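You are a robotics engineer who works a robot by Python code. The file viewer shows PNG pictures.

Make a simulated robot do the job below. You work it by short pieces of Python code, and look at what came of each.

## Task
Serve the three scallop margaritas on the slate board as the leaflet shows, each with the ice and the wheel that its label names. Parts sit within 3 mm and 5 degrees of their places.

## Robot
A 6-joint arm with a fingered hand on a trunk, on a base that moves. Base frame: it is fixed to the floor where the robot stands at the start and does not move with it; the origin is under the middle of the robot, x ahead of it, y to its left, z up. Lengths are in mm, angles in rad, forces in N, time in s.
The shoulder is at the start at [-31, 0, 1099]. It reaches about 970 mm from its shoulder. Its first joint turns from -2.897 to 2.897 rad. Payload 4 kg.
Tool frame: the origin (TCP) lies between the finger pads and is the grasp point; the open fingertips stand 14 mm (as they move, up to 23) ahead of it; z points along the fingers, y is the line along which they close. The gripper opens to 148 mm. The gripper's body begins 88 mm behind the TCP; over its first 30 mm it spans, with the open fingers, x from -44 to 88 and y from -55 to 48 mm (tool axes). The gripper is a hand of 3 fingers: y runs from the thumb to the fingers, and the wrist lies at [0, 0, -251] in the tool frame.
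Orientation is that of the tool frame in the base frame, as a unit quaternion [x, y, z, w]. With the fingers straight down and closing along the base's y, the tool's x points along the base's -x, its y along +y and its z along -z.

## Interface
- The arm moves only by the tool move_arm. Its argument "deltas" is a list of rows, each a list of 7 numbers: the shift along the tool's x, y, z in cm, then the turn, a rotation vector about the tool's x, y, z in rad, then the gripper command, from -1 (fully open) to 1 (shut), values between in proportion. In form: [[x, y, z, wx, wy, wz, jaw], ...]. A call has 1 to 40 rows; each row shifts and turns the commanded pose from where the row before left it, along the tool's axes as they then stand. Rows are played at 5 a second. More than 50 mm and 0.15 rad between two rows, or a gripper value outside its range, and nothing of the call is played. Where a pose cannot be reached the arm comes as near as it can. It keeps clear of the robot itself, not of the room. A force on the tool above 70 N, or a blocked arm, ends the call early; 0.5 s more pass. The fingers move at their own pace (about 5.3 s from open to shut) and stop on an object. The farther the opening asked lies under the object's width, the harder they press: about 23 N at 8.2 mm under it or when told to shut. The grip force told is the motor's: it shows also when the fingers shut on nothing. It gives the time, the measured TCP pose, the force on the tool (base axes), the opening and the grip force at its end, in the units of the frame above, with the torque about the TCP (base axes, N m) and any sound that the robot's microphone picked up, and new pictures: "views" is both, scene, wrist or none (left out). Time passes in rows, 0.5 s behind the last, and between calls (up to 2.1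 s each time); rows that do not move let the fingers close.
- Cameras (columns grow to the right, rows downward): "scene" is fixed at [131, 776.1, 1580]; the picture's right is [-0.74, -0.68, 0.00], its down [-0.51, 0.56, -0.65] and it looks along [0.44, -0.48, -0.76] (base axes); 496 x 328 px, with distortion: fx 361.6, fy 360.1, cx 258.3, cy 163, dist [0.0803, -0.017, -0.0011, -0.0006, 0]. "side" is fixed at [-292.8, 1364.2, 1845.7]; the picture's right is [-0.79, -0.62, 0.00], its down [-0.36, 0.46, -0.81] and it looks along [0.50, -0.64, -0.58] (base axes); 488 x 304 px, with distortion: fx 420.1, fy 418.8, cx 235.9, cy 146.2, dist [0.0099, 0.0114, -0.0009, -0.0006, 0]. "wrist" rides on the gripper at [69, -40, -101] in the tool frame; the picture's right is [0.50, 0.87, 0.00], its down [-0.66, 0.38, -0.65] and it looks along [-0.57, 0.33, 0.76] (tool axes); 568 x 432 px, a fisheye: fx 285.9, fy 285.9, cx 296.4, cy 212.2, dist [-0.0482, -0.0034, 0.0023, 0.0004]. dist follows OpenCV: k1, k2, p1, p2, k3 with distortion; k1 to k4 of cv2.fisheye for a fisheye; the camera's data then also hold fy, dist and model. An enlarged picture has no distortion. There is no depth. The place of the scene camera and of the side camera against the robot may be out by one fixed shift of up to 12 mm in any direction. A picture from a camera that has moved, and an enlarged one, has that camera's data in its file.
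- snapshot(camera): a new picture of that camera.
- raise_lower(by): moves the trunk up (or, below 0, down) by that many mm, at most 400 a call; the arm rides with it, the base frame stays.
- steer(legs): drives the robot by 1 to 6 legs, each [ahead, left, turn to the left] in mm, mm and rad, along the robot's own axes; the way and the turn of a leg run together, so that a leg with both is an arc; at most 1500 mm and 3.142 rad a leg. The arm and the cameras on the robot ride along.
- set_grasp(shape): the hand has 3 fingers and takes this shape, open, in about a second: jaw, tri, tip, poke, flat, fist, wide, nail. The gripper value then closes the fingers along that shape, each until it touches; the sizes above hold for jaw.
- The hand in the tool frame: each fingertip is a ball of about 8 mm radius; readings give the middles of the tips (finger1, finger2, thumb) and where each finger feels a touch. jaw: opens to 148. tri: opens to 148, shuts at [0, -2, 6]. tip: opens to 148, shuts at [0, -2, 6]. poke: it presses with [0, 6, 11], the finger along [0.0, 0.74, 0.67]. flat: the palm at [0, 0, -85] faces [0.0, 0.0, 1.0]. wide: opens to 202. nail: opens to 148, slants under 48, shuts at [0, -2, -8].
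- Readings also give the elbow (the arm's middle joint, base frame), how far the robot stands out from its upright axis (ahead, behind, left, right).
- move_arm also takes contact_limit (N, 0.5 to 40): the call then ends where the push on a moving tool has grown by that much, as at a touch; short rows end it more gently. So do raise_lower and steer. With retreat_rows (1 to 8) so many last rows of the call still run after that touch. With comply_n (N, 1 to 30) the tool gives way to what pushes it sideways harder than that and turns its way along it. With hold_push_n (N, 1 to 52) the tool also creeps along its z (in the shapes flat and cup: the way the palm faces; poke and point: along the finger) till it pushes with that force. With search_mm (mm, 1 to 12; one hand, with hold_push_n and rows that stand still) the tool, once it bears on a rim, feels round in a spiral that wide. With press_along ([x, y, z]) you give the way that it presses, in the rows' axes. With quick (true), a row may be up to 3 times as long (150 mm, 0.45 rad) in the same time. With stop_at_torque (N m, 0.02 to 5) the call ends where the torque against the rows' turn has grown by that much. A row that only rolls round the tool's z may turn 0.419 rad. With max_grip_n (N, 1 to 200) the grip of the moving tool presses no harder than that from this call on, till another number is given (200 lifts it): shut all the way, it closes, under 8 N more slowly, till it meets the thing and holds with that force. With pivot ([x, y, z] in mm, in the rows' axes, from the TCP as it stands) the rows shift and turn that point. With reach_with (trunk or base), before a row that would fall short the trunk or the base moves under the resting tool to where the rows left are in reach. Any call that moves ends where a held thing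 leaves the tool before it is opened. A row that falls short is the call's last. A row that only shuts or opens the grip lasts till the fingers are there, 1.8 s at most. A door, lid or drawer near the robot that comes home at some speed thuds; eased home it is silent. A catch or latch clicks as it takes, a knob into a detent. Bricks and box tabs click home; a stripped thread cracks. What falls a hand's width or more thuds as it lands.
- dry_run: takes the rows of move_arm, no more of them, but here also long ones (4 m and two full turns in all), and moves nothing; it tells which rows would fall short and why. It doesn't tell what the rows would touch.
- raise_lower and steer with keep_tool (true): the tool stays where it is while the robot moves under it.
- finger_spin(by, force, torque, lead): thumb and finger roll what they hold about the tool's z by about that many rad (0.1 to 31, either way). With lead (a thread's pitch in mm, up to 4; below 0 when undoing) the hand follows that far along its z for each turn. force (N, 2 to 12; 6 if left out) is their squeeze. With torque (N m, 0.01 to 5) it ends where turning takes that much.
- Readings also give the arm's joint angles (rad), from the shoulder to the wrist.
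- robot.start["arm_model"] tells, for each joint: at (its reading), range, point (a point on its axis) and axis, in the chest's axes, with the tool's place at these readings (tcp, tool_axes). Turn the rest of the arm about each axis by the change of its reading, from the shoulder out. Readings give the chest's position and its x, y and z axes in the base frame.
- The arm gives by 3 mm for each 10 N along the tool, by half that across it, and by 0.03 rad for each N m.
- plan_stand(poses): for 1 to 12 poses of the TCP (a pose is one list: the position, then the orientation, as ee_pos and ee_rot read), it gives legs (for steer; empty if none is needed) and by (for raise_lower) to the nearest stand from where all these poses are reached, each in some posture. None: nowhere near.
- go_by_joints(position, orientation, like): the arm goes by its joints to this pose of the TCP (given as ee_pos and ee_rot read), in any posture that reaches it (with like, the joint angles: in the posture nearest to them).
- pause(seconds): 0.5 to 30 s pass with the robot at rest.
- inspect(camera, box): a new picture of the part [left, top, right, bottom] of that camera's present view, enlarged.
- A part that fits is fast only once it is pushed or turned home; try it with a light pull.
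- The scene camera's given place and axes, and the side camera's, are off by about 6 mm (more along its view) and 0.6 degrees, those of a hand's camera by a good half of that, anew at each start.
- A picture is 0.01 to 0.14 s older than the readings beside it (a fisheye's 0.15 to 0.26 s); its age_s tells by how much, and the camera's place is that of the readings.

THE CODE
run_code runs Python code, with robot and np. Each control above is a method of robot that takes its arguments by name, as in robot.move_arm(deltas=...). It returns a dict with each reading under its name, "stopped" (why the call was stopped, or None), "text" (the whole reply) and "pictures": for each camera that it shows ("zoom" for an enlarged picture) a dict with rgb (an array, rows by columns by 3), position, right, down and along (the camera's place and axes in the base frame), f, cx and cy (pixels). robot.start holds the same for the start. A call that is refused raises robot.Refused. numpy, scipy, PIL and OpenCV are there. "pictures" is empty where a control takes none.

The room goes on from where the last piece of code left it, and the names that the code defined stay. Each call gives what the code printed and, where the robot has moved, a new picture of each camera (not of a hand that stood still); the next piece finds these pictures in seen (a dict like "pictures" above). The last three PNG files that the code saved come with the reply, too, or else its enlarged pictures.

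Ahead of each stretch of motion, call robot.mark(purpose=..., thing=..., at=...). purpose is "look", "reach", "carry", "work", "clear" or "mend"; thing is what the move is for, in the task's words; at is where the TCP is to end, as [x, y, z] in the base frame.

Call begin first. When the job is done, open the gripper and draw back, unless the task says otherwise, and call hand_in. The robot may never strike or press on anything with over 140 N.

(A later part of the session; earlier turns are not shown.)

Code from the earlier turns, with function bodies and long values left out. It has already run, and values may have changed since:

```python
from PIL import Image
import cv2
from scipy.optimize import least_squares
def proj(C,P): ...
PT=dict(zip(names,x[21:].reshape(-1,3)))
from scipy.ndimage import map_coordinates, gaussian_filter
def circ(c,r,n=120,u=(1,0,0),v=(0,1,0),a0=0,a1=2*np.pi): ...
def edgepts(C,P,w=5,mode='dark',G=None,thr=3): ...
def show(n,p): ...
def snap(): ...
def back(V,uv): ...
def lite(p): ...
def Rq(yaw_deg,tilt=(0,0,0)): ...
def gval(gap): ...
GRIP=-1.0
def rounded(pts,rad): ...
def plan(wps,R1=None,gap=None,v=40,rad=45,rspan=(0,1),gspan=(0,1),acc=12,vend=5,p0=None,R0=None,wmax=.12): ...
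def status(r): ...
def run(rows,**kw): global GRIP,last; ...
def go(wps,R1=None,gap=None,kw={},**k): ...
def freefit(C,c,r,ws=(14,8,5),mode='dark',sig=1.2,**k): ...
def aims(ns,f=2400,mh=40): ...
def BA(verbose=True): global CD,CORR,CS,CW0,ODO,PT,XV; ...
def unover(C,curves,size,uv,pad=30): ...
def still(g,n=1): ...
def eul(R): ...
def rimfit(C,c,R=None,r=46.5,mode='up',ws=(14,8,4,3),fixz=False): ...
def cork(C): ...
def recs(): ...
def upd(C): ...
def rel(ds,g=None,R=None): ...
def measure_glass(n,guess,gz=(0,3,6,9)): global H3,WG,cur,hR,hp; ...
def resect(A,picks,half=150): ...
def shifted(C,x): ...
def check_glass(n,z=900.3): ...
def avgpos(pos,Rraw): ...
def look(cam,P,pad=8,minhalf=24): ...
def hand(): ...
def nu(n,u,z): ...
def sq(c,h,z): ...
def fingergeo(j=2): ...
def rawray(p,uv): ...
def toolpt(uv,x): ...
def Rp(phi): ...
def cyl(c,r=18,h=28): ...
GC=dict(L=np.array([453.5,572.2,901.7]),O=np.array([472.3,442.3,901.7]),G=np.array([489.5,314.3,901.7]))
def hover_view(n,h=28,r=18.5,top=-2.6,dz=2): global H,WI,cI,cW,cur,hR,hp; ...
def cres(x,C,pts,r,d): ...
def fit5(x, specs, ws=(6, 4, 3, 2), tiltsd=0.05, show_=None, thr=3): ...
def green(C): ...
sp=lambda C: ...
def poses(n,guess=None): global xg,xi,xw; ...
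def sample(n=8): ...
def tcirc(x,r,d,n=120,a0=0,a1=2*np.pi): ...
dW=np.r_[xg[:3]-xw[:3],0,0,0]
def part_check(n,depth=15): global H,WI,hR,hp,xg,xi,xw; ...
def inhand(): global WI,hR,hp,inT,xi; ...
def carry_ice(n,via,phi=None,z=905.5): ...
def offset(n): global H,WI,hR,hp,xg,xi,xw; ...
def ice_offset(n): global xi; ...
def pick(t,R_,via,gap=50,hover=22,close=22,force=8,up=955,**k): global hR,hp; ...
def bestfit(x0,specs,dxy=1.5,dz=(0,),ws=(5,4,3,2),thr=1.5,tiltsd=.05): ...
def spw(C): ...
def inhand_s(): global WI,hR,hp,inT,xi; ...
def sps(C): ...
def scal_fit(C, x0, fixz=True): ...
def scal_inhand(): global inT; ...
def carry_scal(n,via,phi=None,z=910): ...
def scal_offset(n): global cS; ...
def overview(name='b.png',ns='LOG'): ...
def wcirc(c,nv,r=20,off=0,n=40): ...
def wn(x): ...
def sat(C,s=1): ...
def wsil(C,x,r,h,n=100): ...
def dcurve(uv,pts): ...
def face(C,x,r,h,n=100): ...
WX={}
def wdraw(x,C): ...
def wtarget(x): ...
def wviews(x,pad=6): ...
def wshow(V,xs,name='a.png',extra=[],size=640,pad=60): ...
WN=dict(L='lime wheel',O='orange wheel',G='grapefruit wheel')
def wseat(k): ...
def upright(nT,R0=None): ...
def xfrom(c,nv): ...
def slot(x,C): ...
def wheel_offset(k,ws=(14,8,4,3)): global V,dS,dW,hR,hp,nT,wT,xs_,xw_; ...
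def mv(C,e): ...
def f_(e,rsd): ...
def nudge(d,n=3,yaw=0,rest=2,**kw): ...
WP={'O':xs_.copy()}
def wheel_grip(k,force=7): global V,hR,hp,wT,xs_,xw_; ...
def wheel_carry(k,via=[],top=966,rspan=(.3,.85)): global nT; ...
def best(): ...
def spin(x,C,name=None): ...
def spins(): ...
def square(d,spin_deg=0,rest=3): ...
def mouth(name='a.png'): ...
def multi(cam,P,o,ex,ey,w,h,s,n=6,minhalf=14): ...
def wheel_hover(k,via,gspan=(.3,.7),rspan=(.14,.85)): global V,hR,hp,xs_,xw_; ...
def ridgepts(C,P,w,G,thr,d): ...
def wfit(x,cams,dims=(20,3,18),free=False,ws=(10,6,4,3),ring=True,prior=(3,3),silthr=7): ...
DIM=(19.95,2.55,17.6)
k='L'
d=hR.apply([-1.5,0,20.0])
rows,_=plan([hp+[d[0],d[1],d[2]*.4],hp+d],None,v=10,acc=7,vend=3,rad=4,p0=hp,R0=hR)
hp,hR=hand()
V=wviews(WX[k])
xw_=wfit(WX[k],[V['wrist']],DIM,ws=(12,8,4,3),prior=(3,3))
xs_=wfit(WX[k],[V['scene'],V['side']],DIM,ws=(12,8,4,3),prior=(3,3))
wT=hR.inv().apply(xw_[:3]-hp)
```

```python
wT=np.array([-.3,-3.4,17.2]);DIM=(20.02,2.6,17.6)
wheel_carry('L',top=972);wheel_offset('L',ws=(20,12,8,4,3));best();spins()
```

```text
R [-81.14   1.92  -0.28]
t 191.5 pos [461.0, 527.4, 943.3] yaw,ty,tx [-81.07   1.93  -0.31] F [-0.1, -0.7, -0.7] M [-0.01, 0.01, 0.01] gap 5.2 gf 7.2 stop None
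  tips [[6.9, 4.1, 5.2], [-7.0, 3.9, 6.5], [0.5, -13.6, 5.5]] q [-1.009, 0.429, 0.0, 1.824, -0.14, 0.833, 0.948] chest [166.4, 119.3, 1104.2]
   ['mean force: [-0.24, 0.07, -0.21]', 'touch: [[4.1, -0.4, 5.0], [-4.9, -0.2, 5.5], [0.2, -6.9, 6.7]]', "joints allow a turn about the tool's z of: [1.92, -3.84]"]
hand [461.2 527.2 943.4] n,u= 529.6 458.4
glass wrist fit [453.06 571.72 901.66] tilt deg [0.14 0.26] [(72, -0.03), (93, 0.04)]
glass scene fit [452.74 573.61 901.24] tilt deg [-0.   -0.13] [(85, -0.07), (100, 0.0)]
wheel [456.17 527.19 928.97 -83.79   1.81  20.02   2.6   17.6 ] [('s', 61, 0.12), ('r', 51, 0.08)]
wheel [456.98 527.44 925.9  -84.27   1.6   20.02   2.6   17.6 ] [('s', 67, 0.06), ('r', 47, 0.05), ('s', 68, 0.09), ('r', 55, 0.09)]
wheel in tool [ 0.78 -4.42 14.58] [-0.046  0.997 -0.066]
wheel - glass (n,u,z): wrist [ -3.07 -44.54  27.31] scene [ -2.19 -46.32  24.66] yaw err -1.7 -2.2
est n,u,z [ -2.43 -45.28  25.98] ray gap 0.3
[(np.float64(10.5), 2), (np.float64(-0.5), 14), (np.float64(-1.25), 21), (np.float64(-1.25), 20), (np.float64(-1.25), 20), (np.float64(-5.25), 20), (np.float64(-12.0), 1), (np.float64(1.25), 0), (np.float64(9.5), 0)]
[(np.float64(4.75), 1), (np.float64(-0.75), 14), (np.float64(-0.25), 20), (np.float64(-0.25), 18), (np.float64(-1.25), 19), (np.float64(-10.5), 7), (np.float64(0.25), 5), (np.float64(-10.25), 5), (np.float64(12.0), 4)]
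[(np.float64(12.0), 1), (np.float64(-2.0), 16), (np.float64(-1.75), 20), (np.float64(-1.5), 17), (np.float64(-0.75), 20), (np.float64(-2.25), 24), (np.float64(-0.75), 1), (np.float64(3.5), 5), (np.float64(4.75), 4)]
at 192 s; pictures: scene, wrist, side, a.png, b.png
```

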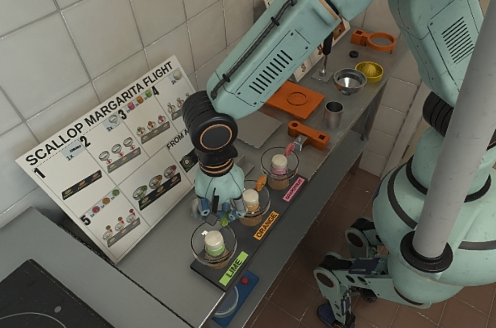

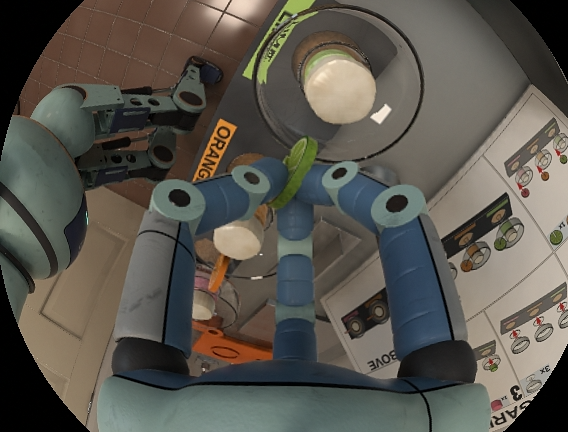

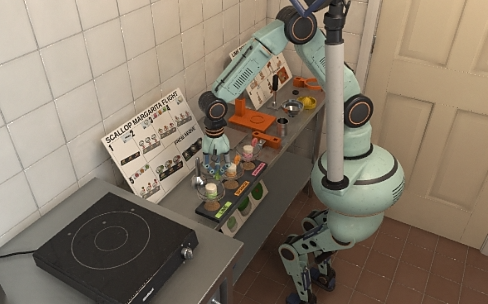

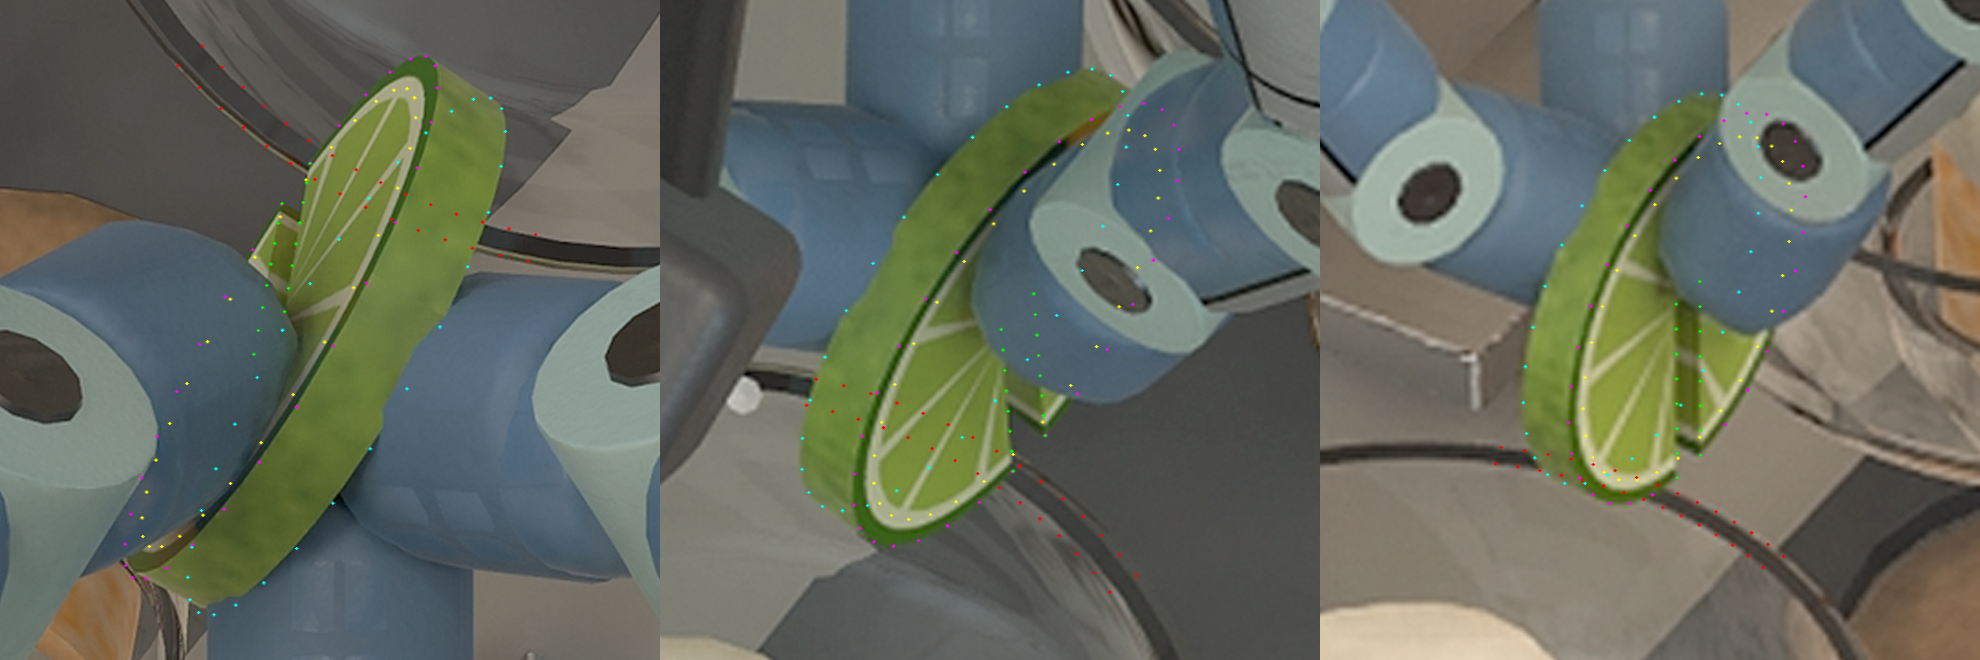

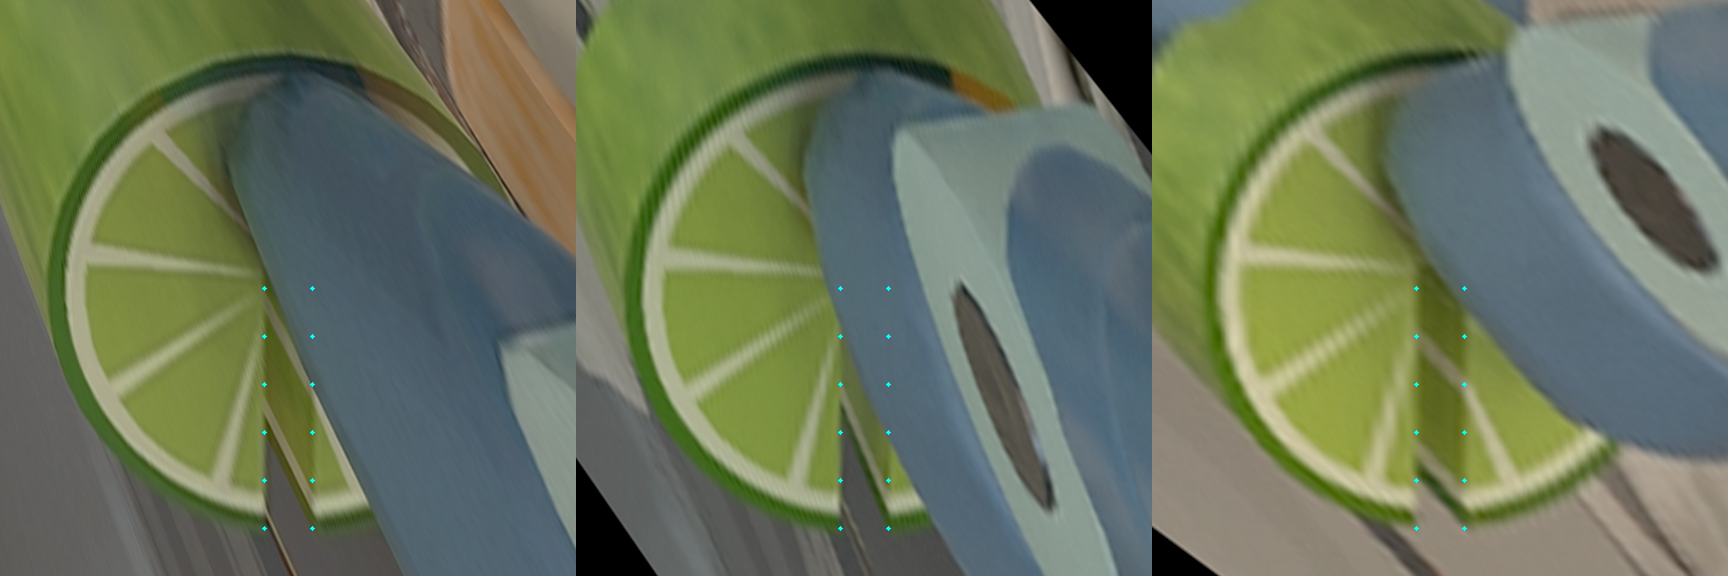

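```python
wT=np.array([-.3,-3.8,16.6])
square([2.5,-.4,-3.0],0,rest=3);wheel_offset('L')
def weq(): t=dS[2]+.55-dW[2];print('wrist-equivalent n,u,z',np.round([dW[0]-.28*t,dW[1]+.55*t,dS[2]+.55],2))
weq();mouth('b.png')
```

```text
turn [-0.2  1.7  2. ] shift [ 3.03  0.17 -3.13]
t 193.0 pos [464.6, 527.8, 938.8] yaw,ty,tx [-79.19   3.78  -0.44] F [0.1, 0.0, 0.2] M [0.02, -0.01, 0.0] gap 6.4 gf 6.8 stop None
  tips [[6.9, 4.1, 5.2], [-7.0, 3.9, 6.5], [0.5, -13.6, 5.5]] q [-0.991, 0.45, 0.0, 1.796, -0.105, 0.857, 0.873] chest [166.4, 119.3, 1104.2]
   ['mean force: [0.28, -0.21, 0.13]', 'touch: [[4.3, -0.3, 4.4], [-4.8, -0.5, 6.1], [0.2, -6.9, 5.4]]', "joints allow a turn about the tool's z of: [2.094, -3.84]"]
hand [465.1 527.8 940. ] n,u= 533.6 458.4
glass wrist fit [453.24 572.21 901.98] tilt deg [0.19 0.08] [(60, -0.02), (92, 0.01)]
glass scene fit [452.75 573.61 901.22] tilt deg [ 0.05 -0.15] [(88, -0.0), (98, 0.0)]
wheel [459.49 527.49 925.91 -81.6   -0.78  20.02   2.6   17.6 ] [('s', 64, 0.11), ('r', 51, 0.09)]
wheel [460.17 527.27 922.42 -82.07  -1.01  20.02   2.6   17.6 ] [('s', 66, 0.11), ('r', 50, 0.06), ('s', 70, 0.18), ('r', 56, 0.09)]
wheel in tool [ 0.75 -4.61 14.4 ] [-0.042  0.998 -0.051]
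wheel - glass (n,u,z): wrist [  0.   -45.15  23.93] scene [  0.94 -46.92  21.2 ] yaw err 0.5 -0.0
wrist-equivalent n,u,z [  0.61 -46.35  21.75]
at 193 s; pictures: scene, wrist, side, a.png, b.png
```

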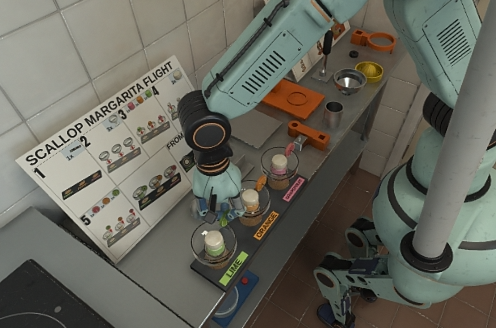

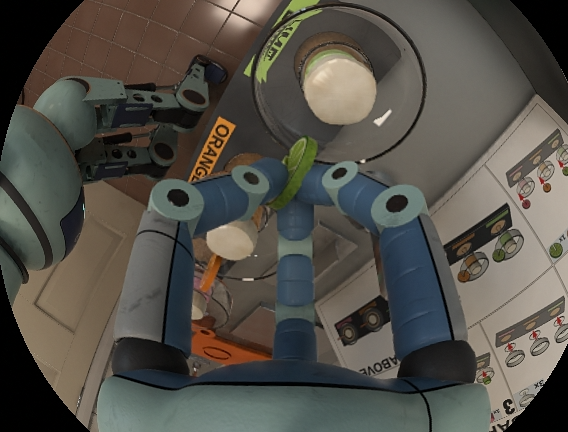

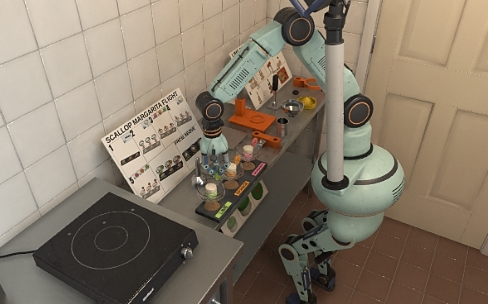

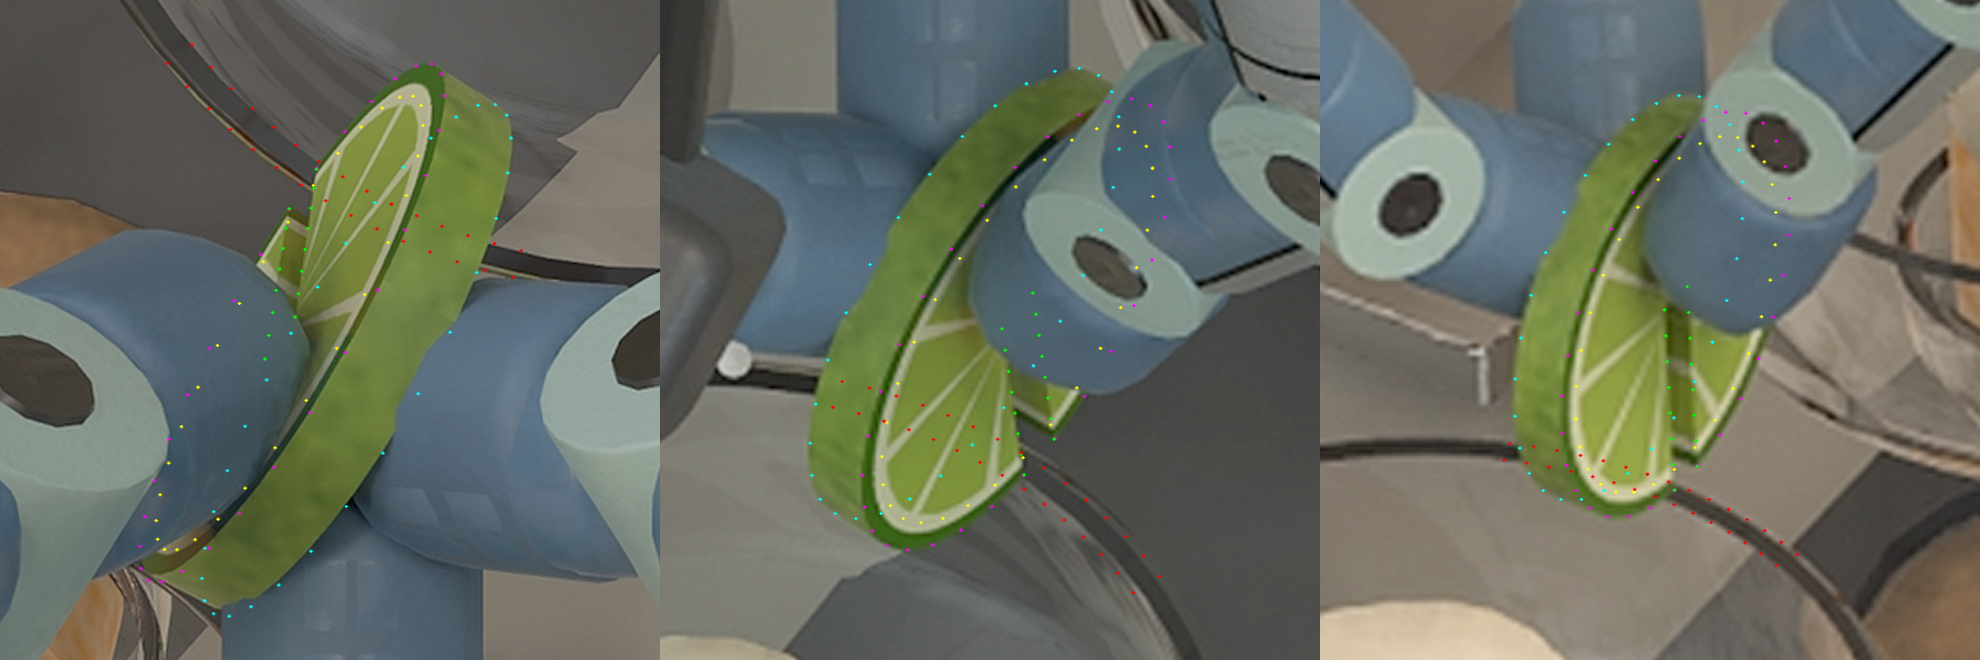

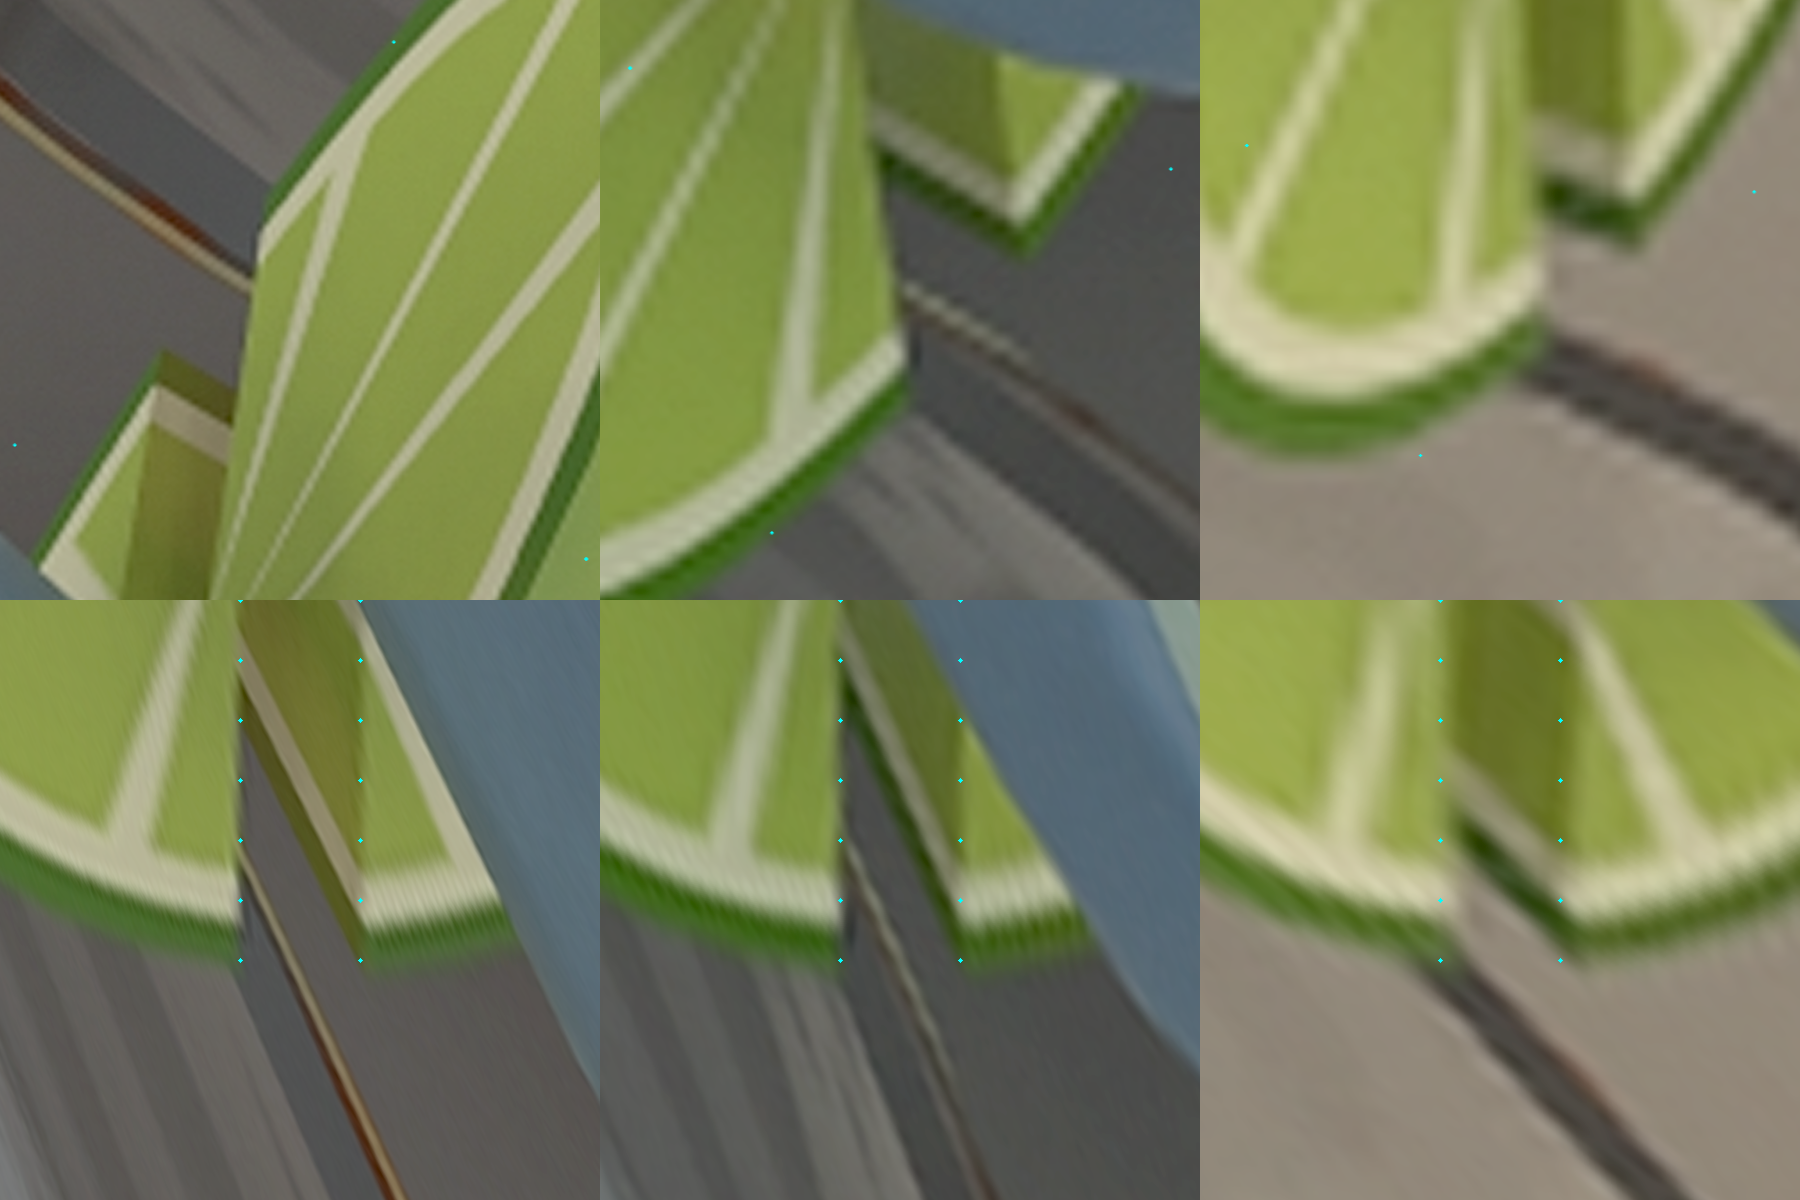

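```python
run(rel([nu(-.15,.15,-.9)]+[[0,0,-d] for d in (.9,.9,.9,1.1,1.7,2.4,3,3.1,2.9,2.2,1.3,.8,.6,.5,.5,.4)]),contact_limit=1.2);wheel_offset('L');weq()
```

```text
t 196.9 pos [464.9, 528.5, 916.8] yaw,ty,tx [-79.19   3.78  -0.44] F [0.7, 0.3, 0.9] M [-0.03, 0.02, -0.03] gap 6.2 gf 6.9 stop stopped in row 17: the force on the tool changed by as much as was asked; the commanded pose now lies on the row's line, as far along as the tool got
  tips [[6.9, 4.1, 5.2], [-7.0, 3.9, 6.5], [0.5, -13.6, 5.5]] q [-0.984, 0.49, 0.0, 1.806, -0.11, 0.806, 0.873] chest [166.4, 119.3, 1104.1]
   ['touch: [[4.4, -0.3, 5.2], [-5.8, -0.6, 5.5], [-0.3, -6.1, 4.9]]', "joints allow a turn about the tool's z of: [2.094, -3.84]", "stopped in row 17: the force on the tool changed by as much as was asked; the commanded pose now lies on the row's line, as far along as the tool got"]
hand [465.6 527.8 917.1] n,u= 534.1 458.3
glass wrist fit [453.14 571.58 902.24] tilt deg [0.2  0.34] [(62, -0.04), (80, 0.04)]
glass scene fit [452.72 573.63 901.23] tilt deg [ 0.29 -0.13] [(81, -0.02), (94, -0.01)]
wheel [459.92 527.46 902.92 -80.76  -0.71  20.02   2.6   17.6 ] [('s', 71, 0.11), ('r', 51, 0.09)]
wheel [460.46 528.17 899.54 -80.84  -0.67  20.02   2.6   17.6 ] [('s', 69, 0.1), ('r', 49, 0.09), ('s', 60, 0.16), ('r', 52, 0.08)]
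wheel in tool [ 0.76 -4.64 14.54] [-0.027  0.998 -0.054]
wheel - glass (n,u,z): wrist [  0.62 -44.64   0.67] scene [  1.38 -46.08  -1.68] yaw err 1.3 1.2
wrist-equivalent n,u,z [  1.12 -45.64  -1.13]
at 197 s; pictures: scene, wrist, side, a.png
```

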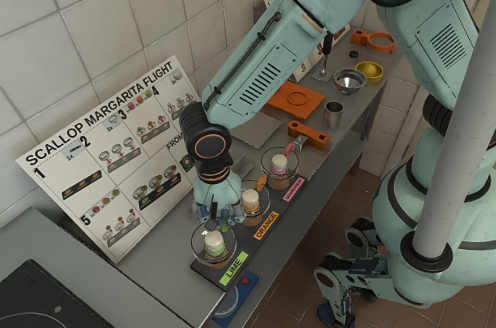

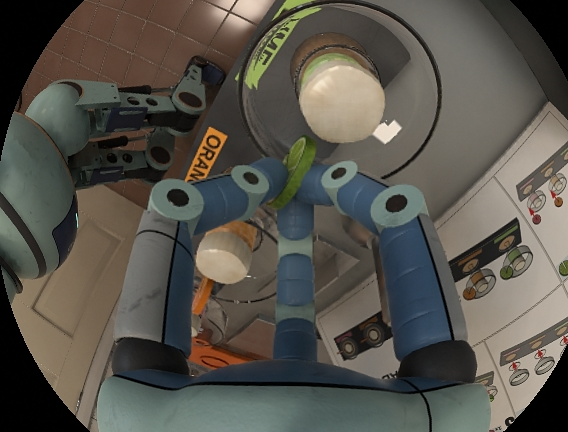

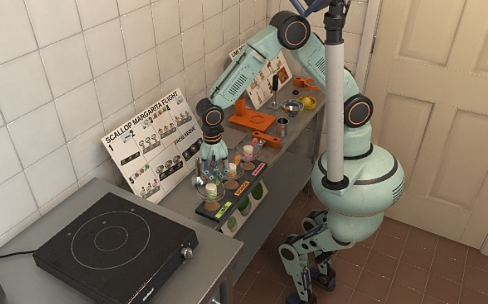

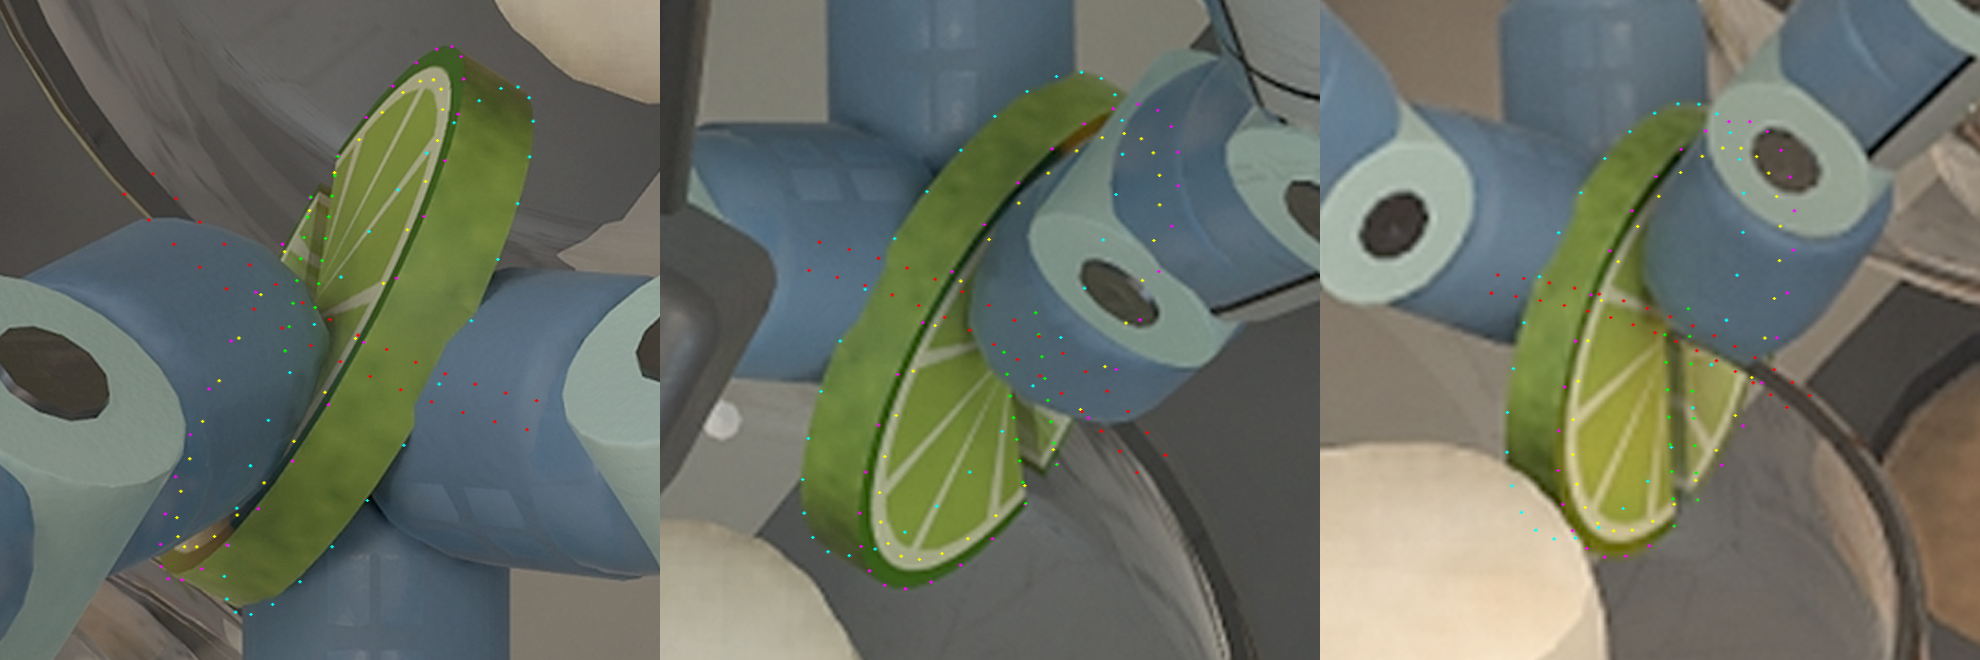

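```python
robot.mark(purpose='clear',thing='lime wheel',at=[float(a) for a in hp])
run(still(gval(32),1));wheel_offset('L');weq();spins();WP['L']=xs_.copy()
```

```text
t 198.1 pos [464.9, 528.5, 916.5] yaw,ty,tx [-79.19   3.78  -0.44] F [0.5, 0.4, 0.1] M [0.01, -0.03, 0.01] gap 32.2 gf 0.2 stop None
  tips [[20.4, 11.8, 6.2], [-20.9, 11.8, 5.5], [0.3, -23.9, 6.0]] q [-0.984, 0.49, 0.0, 1.808, -0.11, 0.805, 0.873] chest [166.4, 119.3, 1104.1]
   ['mean force: [0.21, 0.01, 0.46]', "joints allow a turn about the tool's z of: [2.094, -3.84]"]
hand [465.6 527.8 916.8] n,u= 534.1 458.3
glass wrist fit [453.22 571.71 902.35] tilt deg [-0.11  0.29] [(65, -0.03), (81, 0.04)]
glass scene fit [452.75 573.6  901.17] tilt deg [ 0.02 -0.07] [(83, -0.1), (92, -0.0)]
wheel [458.81 528.47 905.46 -79.9    1.08  20.02   2.6   17.6 ] [('s', 80, 0.18), ('r', 82, 0.17)]
wheel [459.9  528.23 899.58 -80.62   0.45  20.02   2.6   17.6 ] [('s', 87, 0.1), ('r', 88, 0.09), ('s', 60, 0.16), ('r', 87, 0.07)]
wheel in tool [ 1.96 -5.73 11.72] [-0.012  0.996 -0.085]
wheel - glass (n,u,z): wrist [ -0.44 -43.59   3.11] scene [  0.8  -45.92  -1.59] yaw err 2.2 1.4
wrist-equivalent n,u,z [  0.72 -45.87  -1.04]
[(np.float64(1.25), 10), (np.float64(0.5), 18), (np.float64(-1.0), 24), (np.float64(2.0), 21), (np.float64(2.75), 17), (np.float64(2.0), 15), (np.float64(-10.5), 9), (np.float64(-11.0), 8), (np.float64(-3.75), 9)]
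[(np.float64(-2.5), 9), (np.float64(-1.0), 15), (np.float64(0.0), 20), (np.float64(1.25), 17), (np.float64(0.5), 17), (np.float64(-2.5), 24), (np.float64(-4.75), 10), (np.float64(-5.0), 9), (np.float64(-3.5), 9)]
[(np.float64(-2.0), 8), (np.float64(-1.0), 16), (np.float64(-0.25), 20), (np.float64(1.25), 16), (np.float64(1.25), 16), (np.float64(-7.75), 12), (np.float64(-4.0), 26), (np.float64(-5.0), 12), (np.float64(-3.5), 7)]
at 198 s; pictures: scene, wrist, side, a.png, b.png
```

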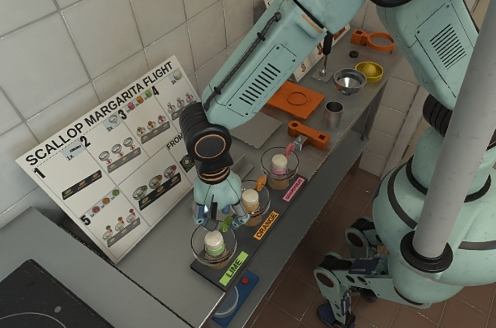

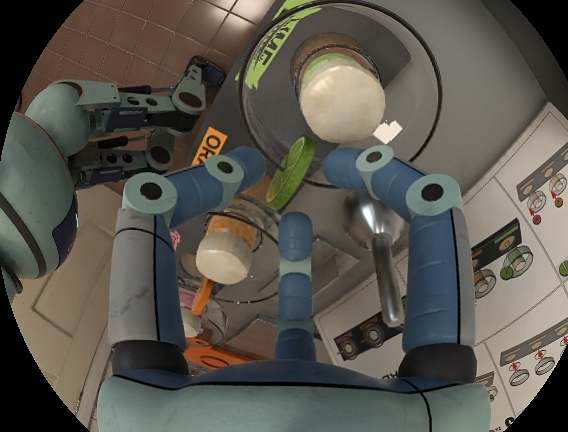

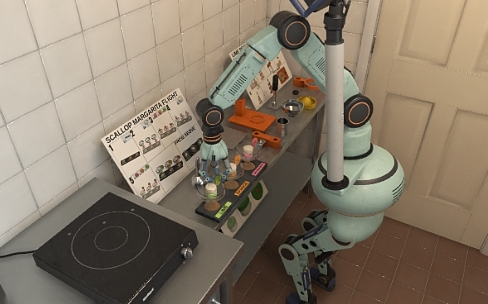

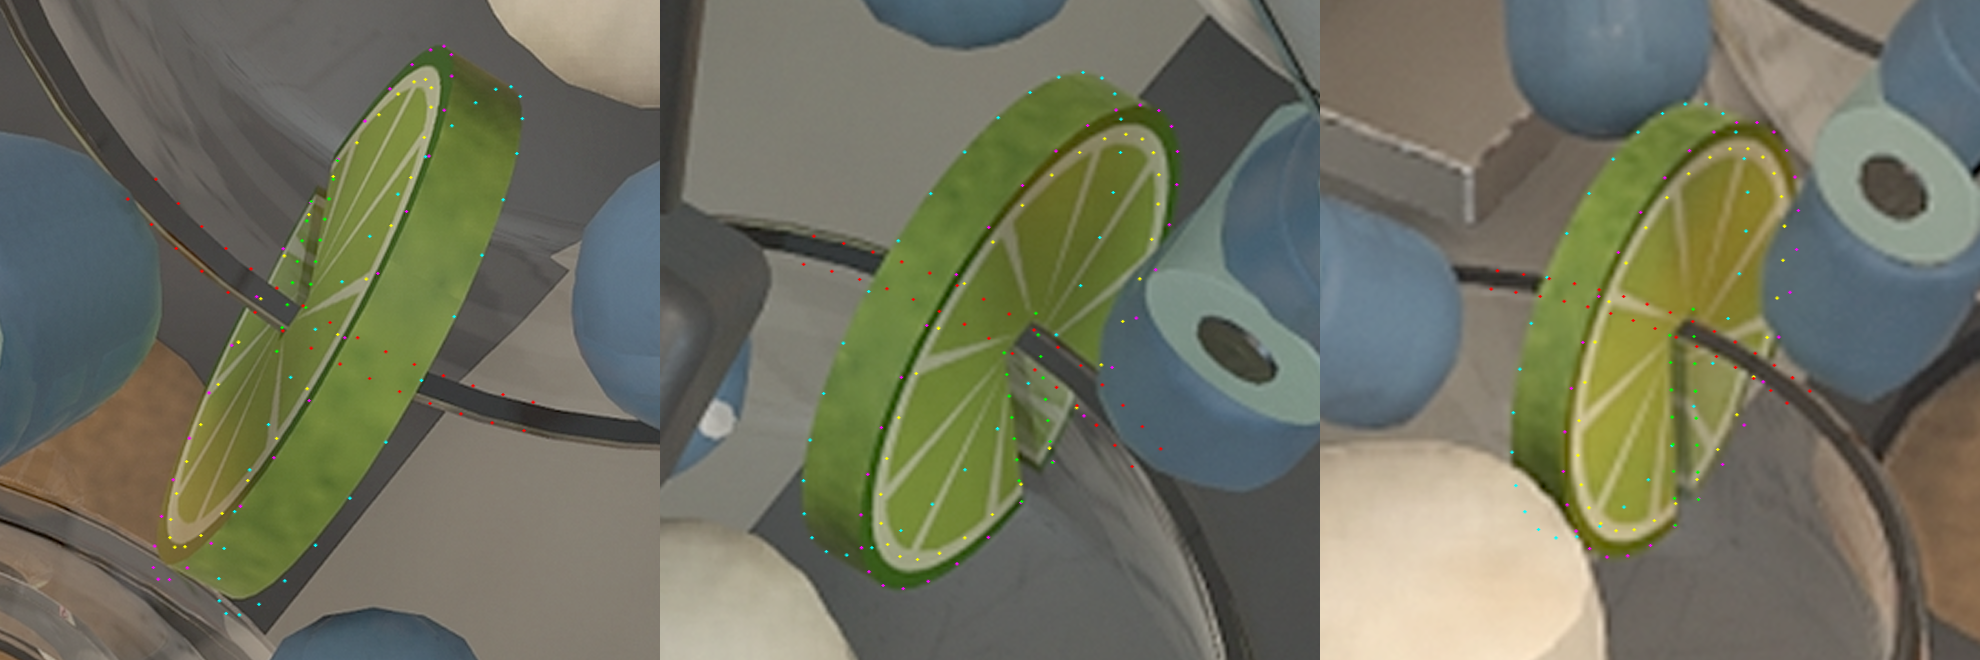

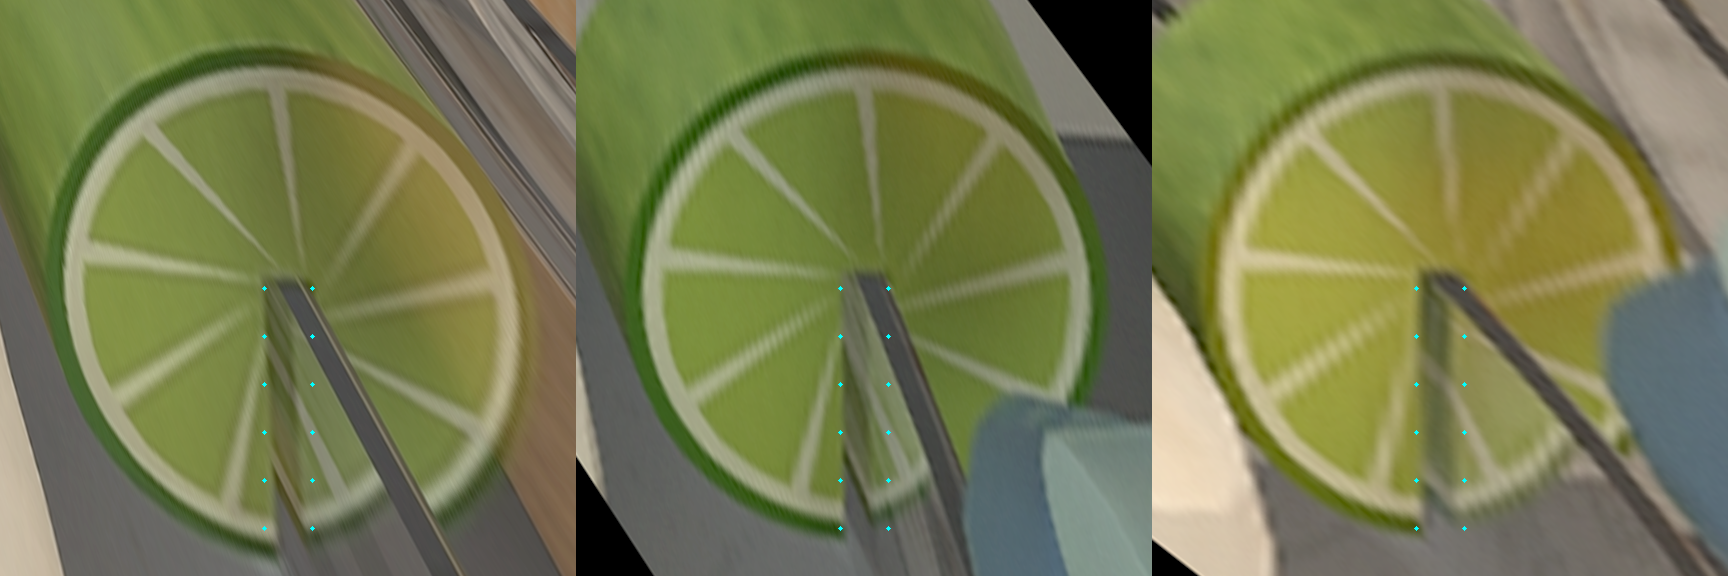

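```python
end=nu(530,420,1100)
rows,_=plan([[hp[0],hp[1],1010],end],Rp(-90),gap=148,rad=40,rspan=(.3,1),gspan=(.22,1),v=22,acc=5,vend=4,p0=hp,R0=hR)
print(robot.dry_run(deltas=rows)['text'][:300])
robot.mark(purpose='clear',thing='scallop margaritas',at=[float(a) for a in end])
run(rows+still(-1,8));snap();hp,hR=hand()
overview('b.png')
P=np.vstack([circ(GC[n]+[0,0,20],70) for n in 'LOG']+[np.array([PT[k] for k in ('b1','b2','b3','b4')])])
Image.fromarray(np.hstack([cv2.resize(look(c,P,pad=3)['rgb'],(960,640),interpolation=cv2.INTER_CUBIC) for c in ('scene','side')])).save('a.png')
```

```text
every row is in reach
fingertips at the last pose, as now bent (base frame): [[475.0, 511.0, 1094.0], [481.0, 470.0, 1094.0], [443.0, 486.0, 1094.0]]
t 202.2 pos [466.4, 489.8, 1099.2] yaw,ty,tx [-81.81   0.08  -0.09] F [0.3, 0.6, 0.2] M [0.02, 0.01, 0.01] gap 148.1 gf 0.1 stop None
  tips [[71.0, 41.2, 5.8], [-71.4, 40.9, 6.8], [0.3, -81.8, 5.8]] q [-1.016, 0.157, 0.0, 1.737, -0.141, 1.171, 0.923] chest [166.4, 119.3, 1104.1]
   ['mean force: [-0.13, -0.02, 0.08]', "joints allow a turn about the tool's z of: [2.094, -3.84]"]
at 202 s; pictures: scene, wrist, side, b.png, a.png
```

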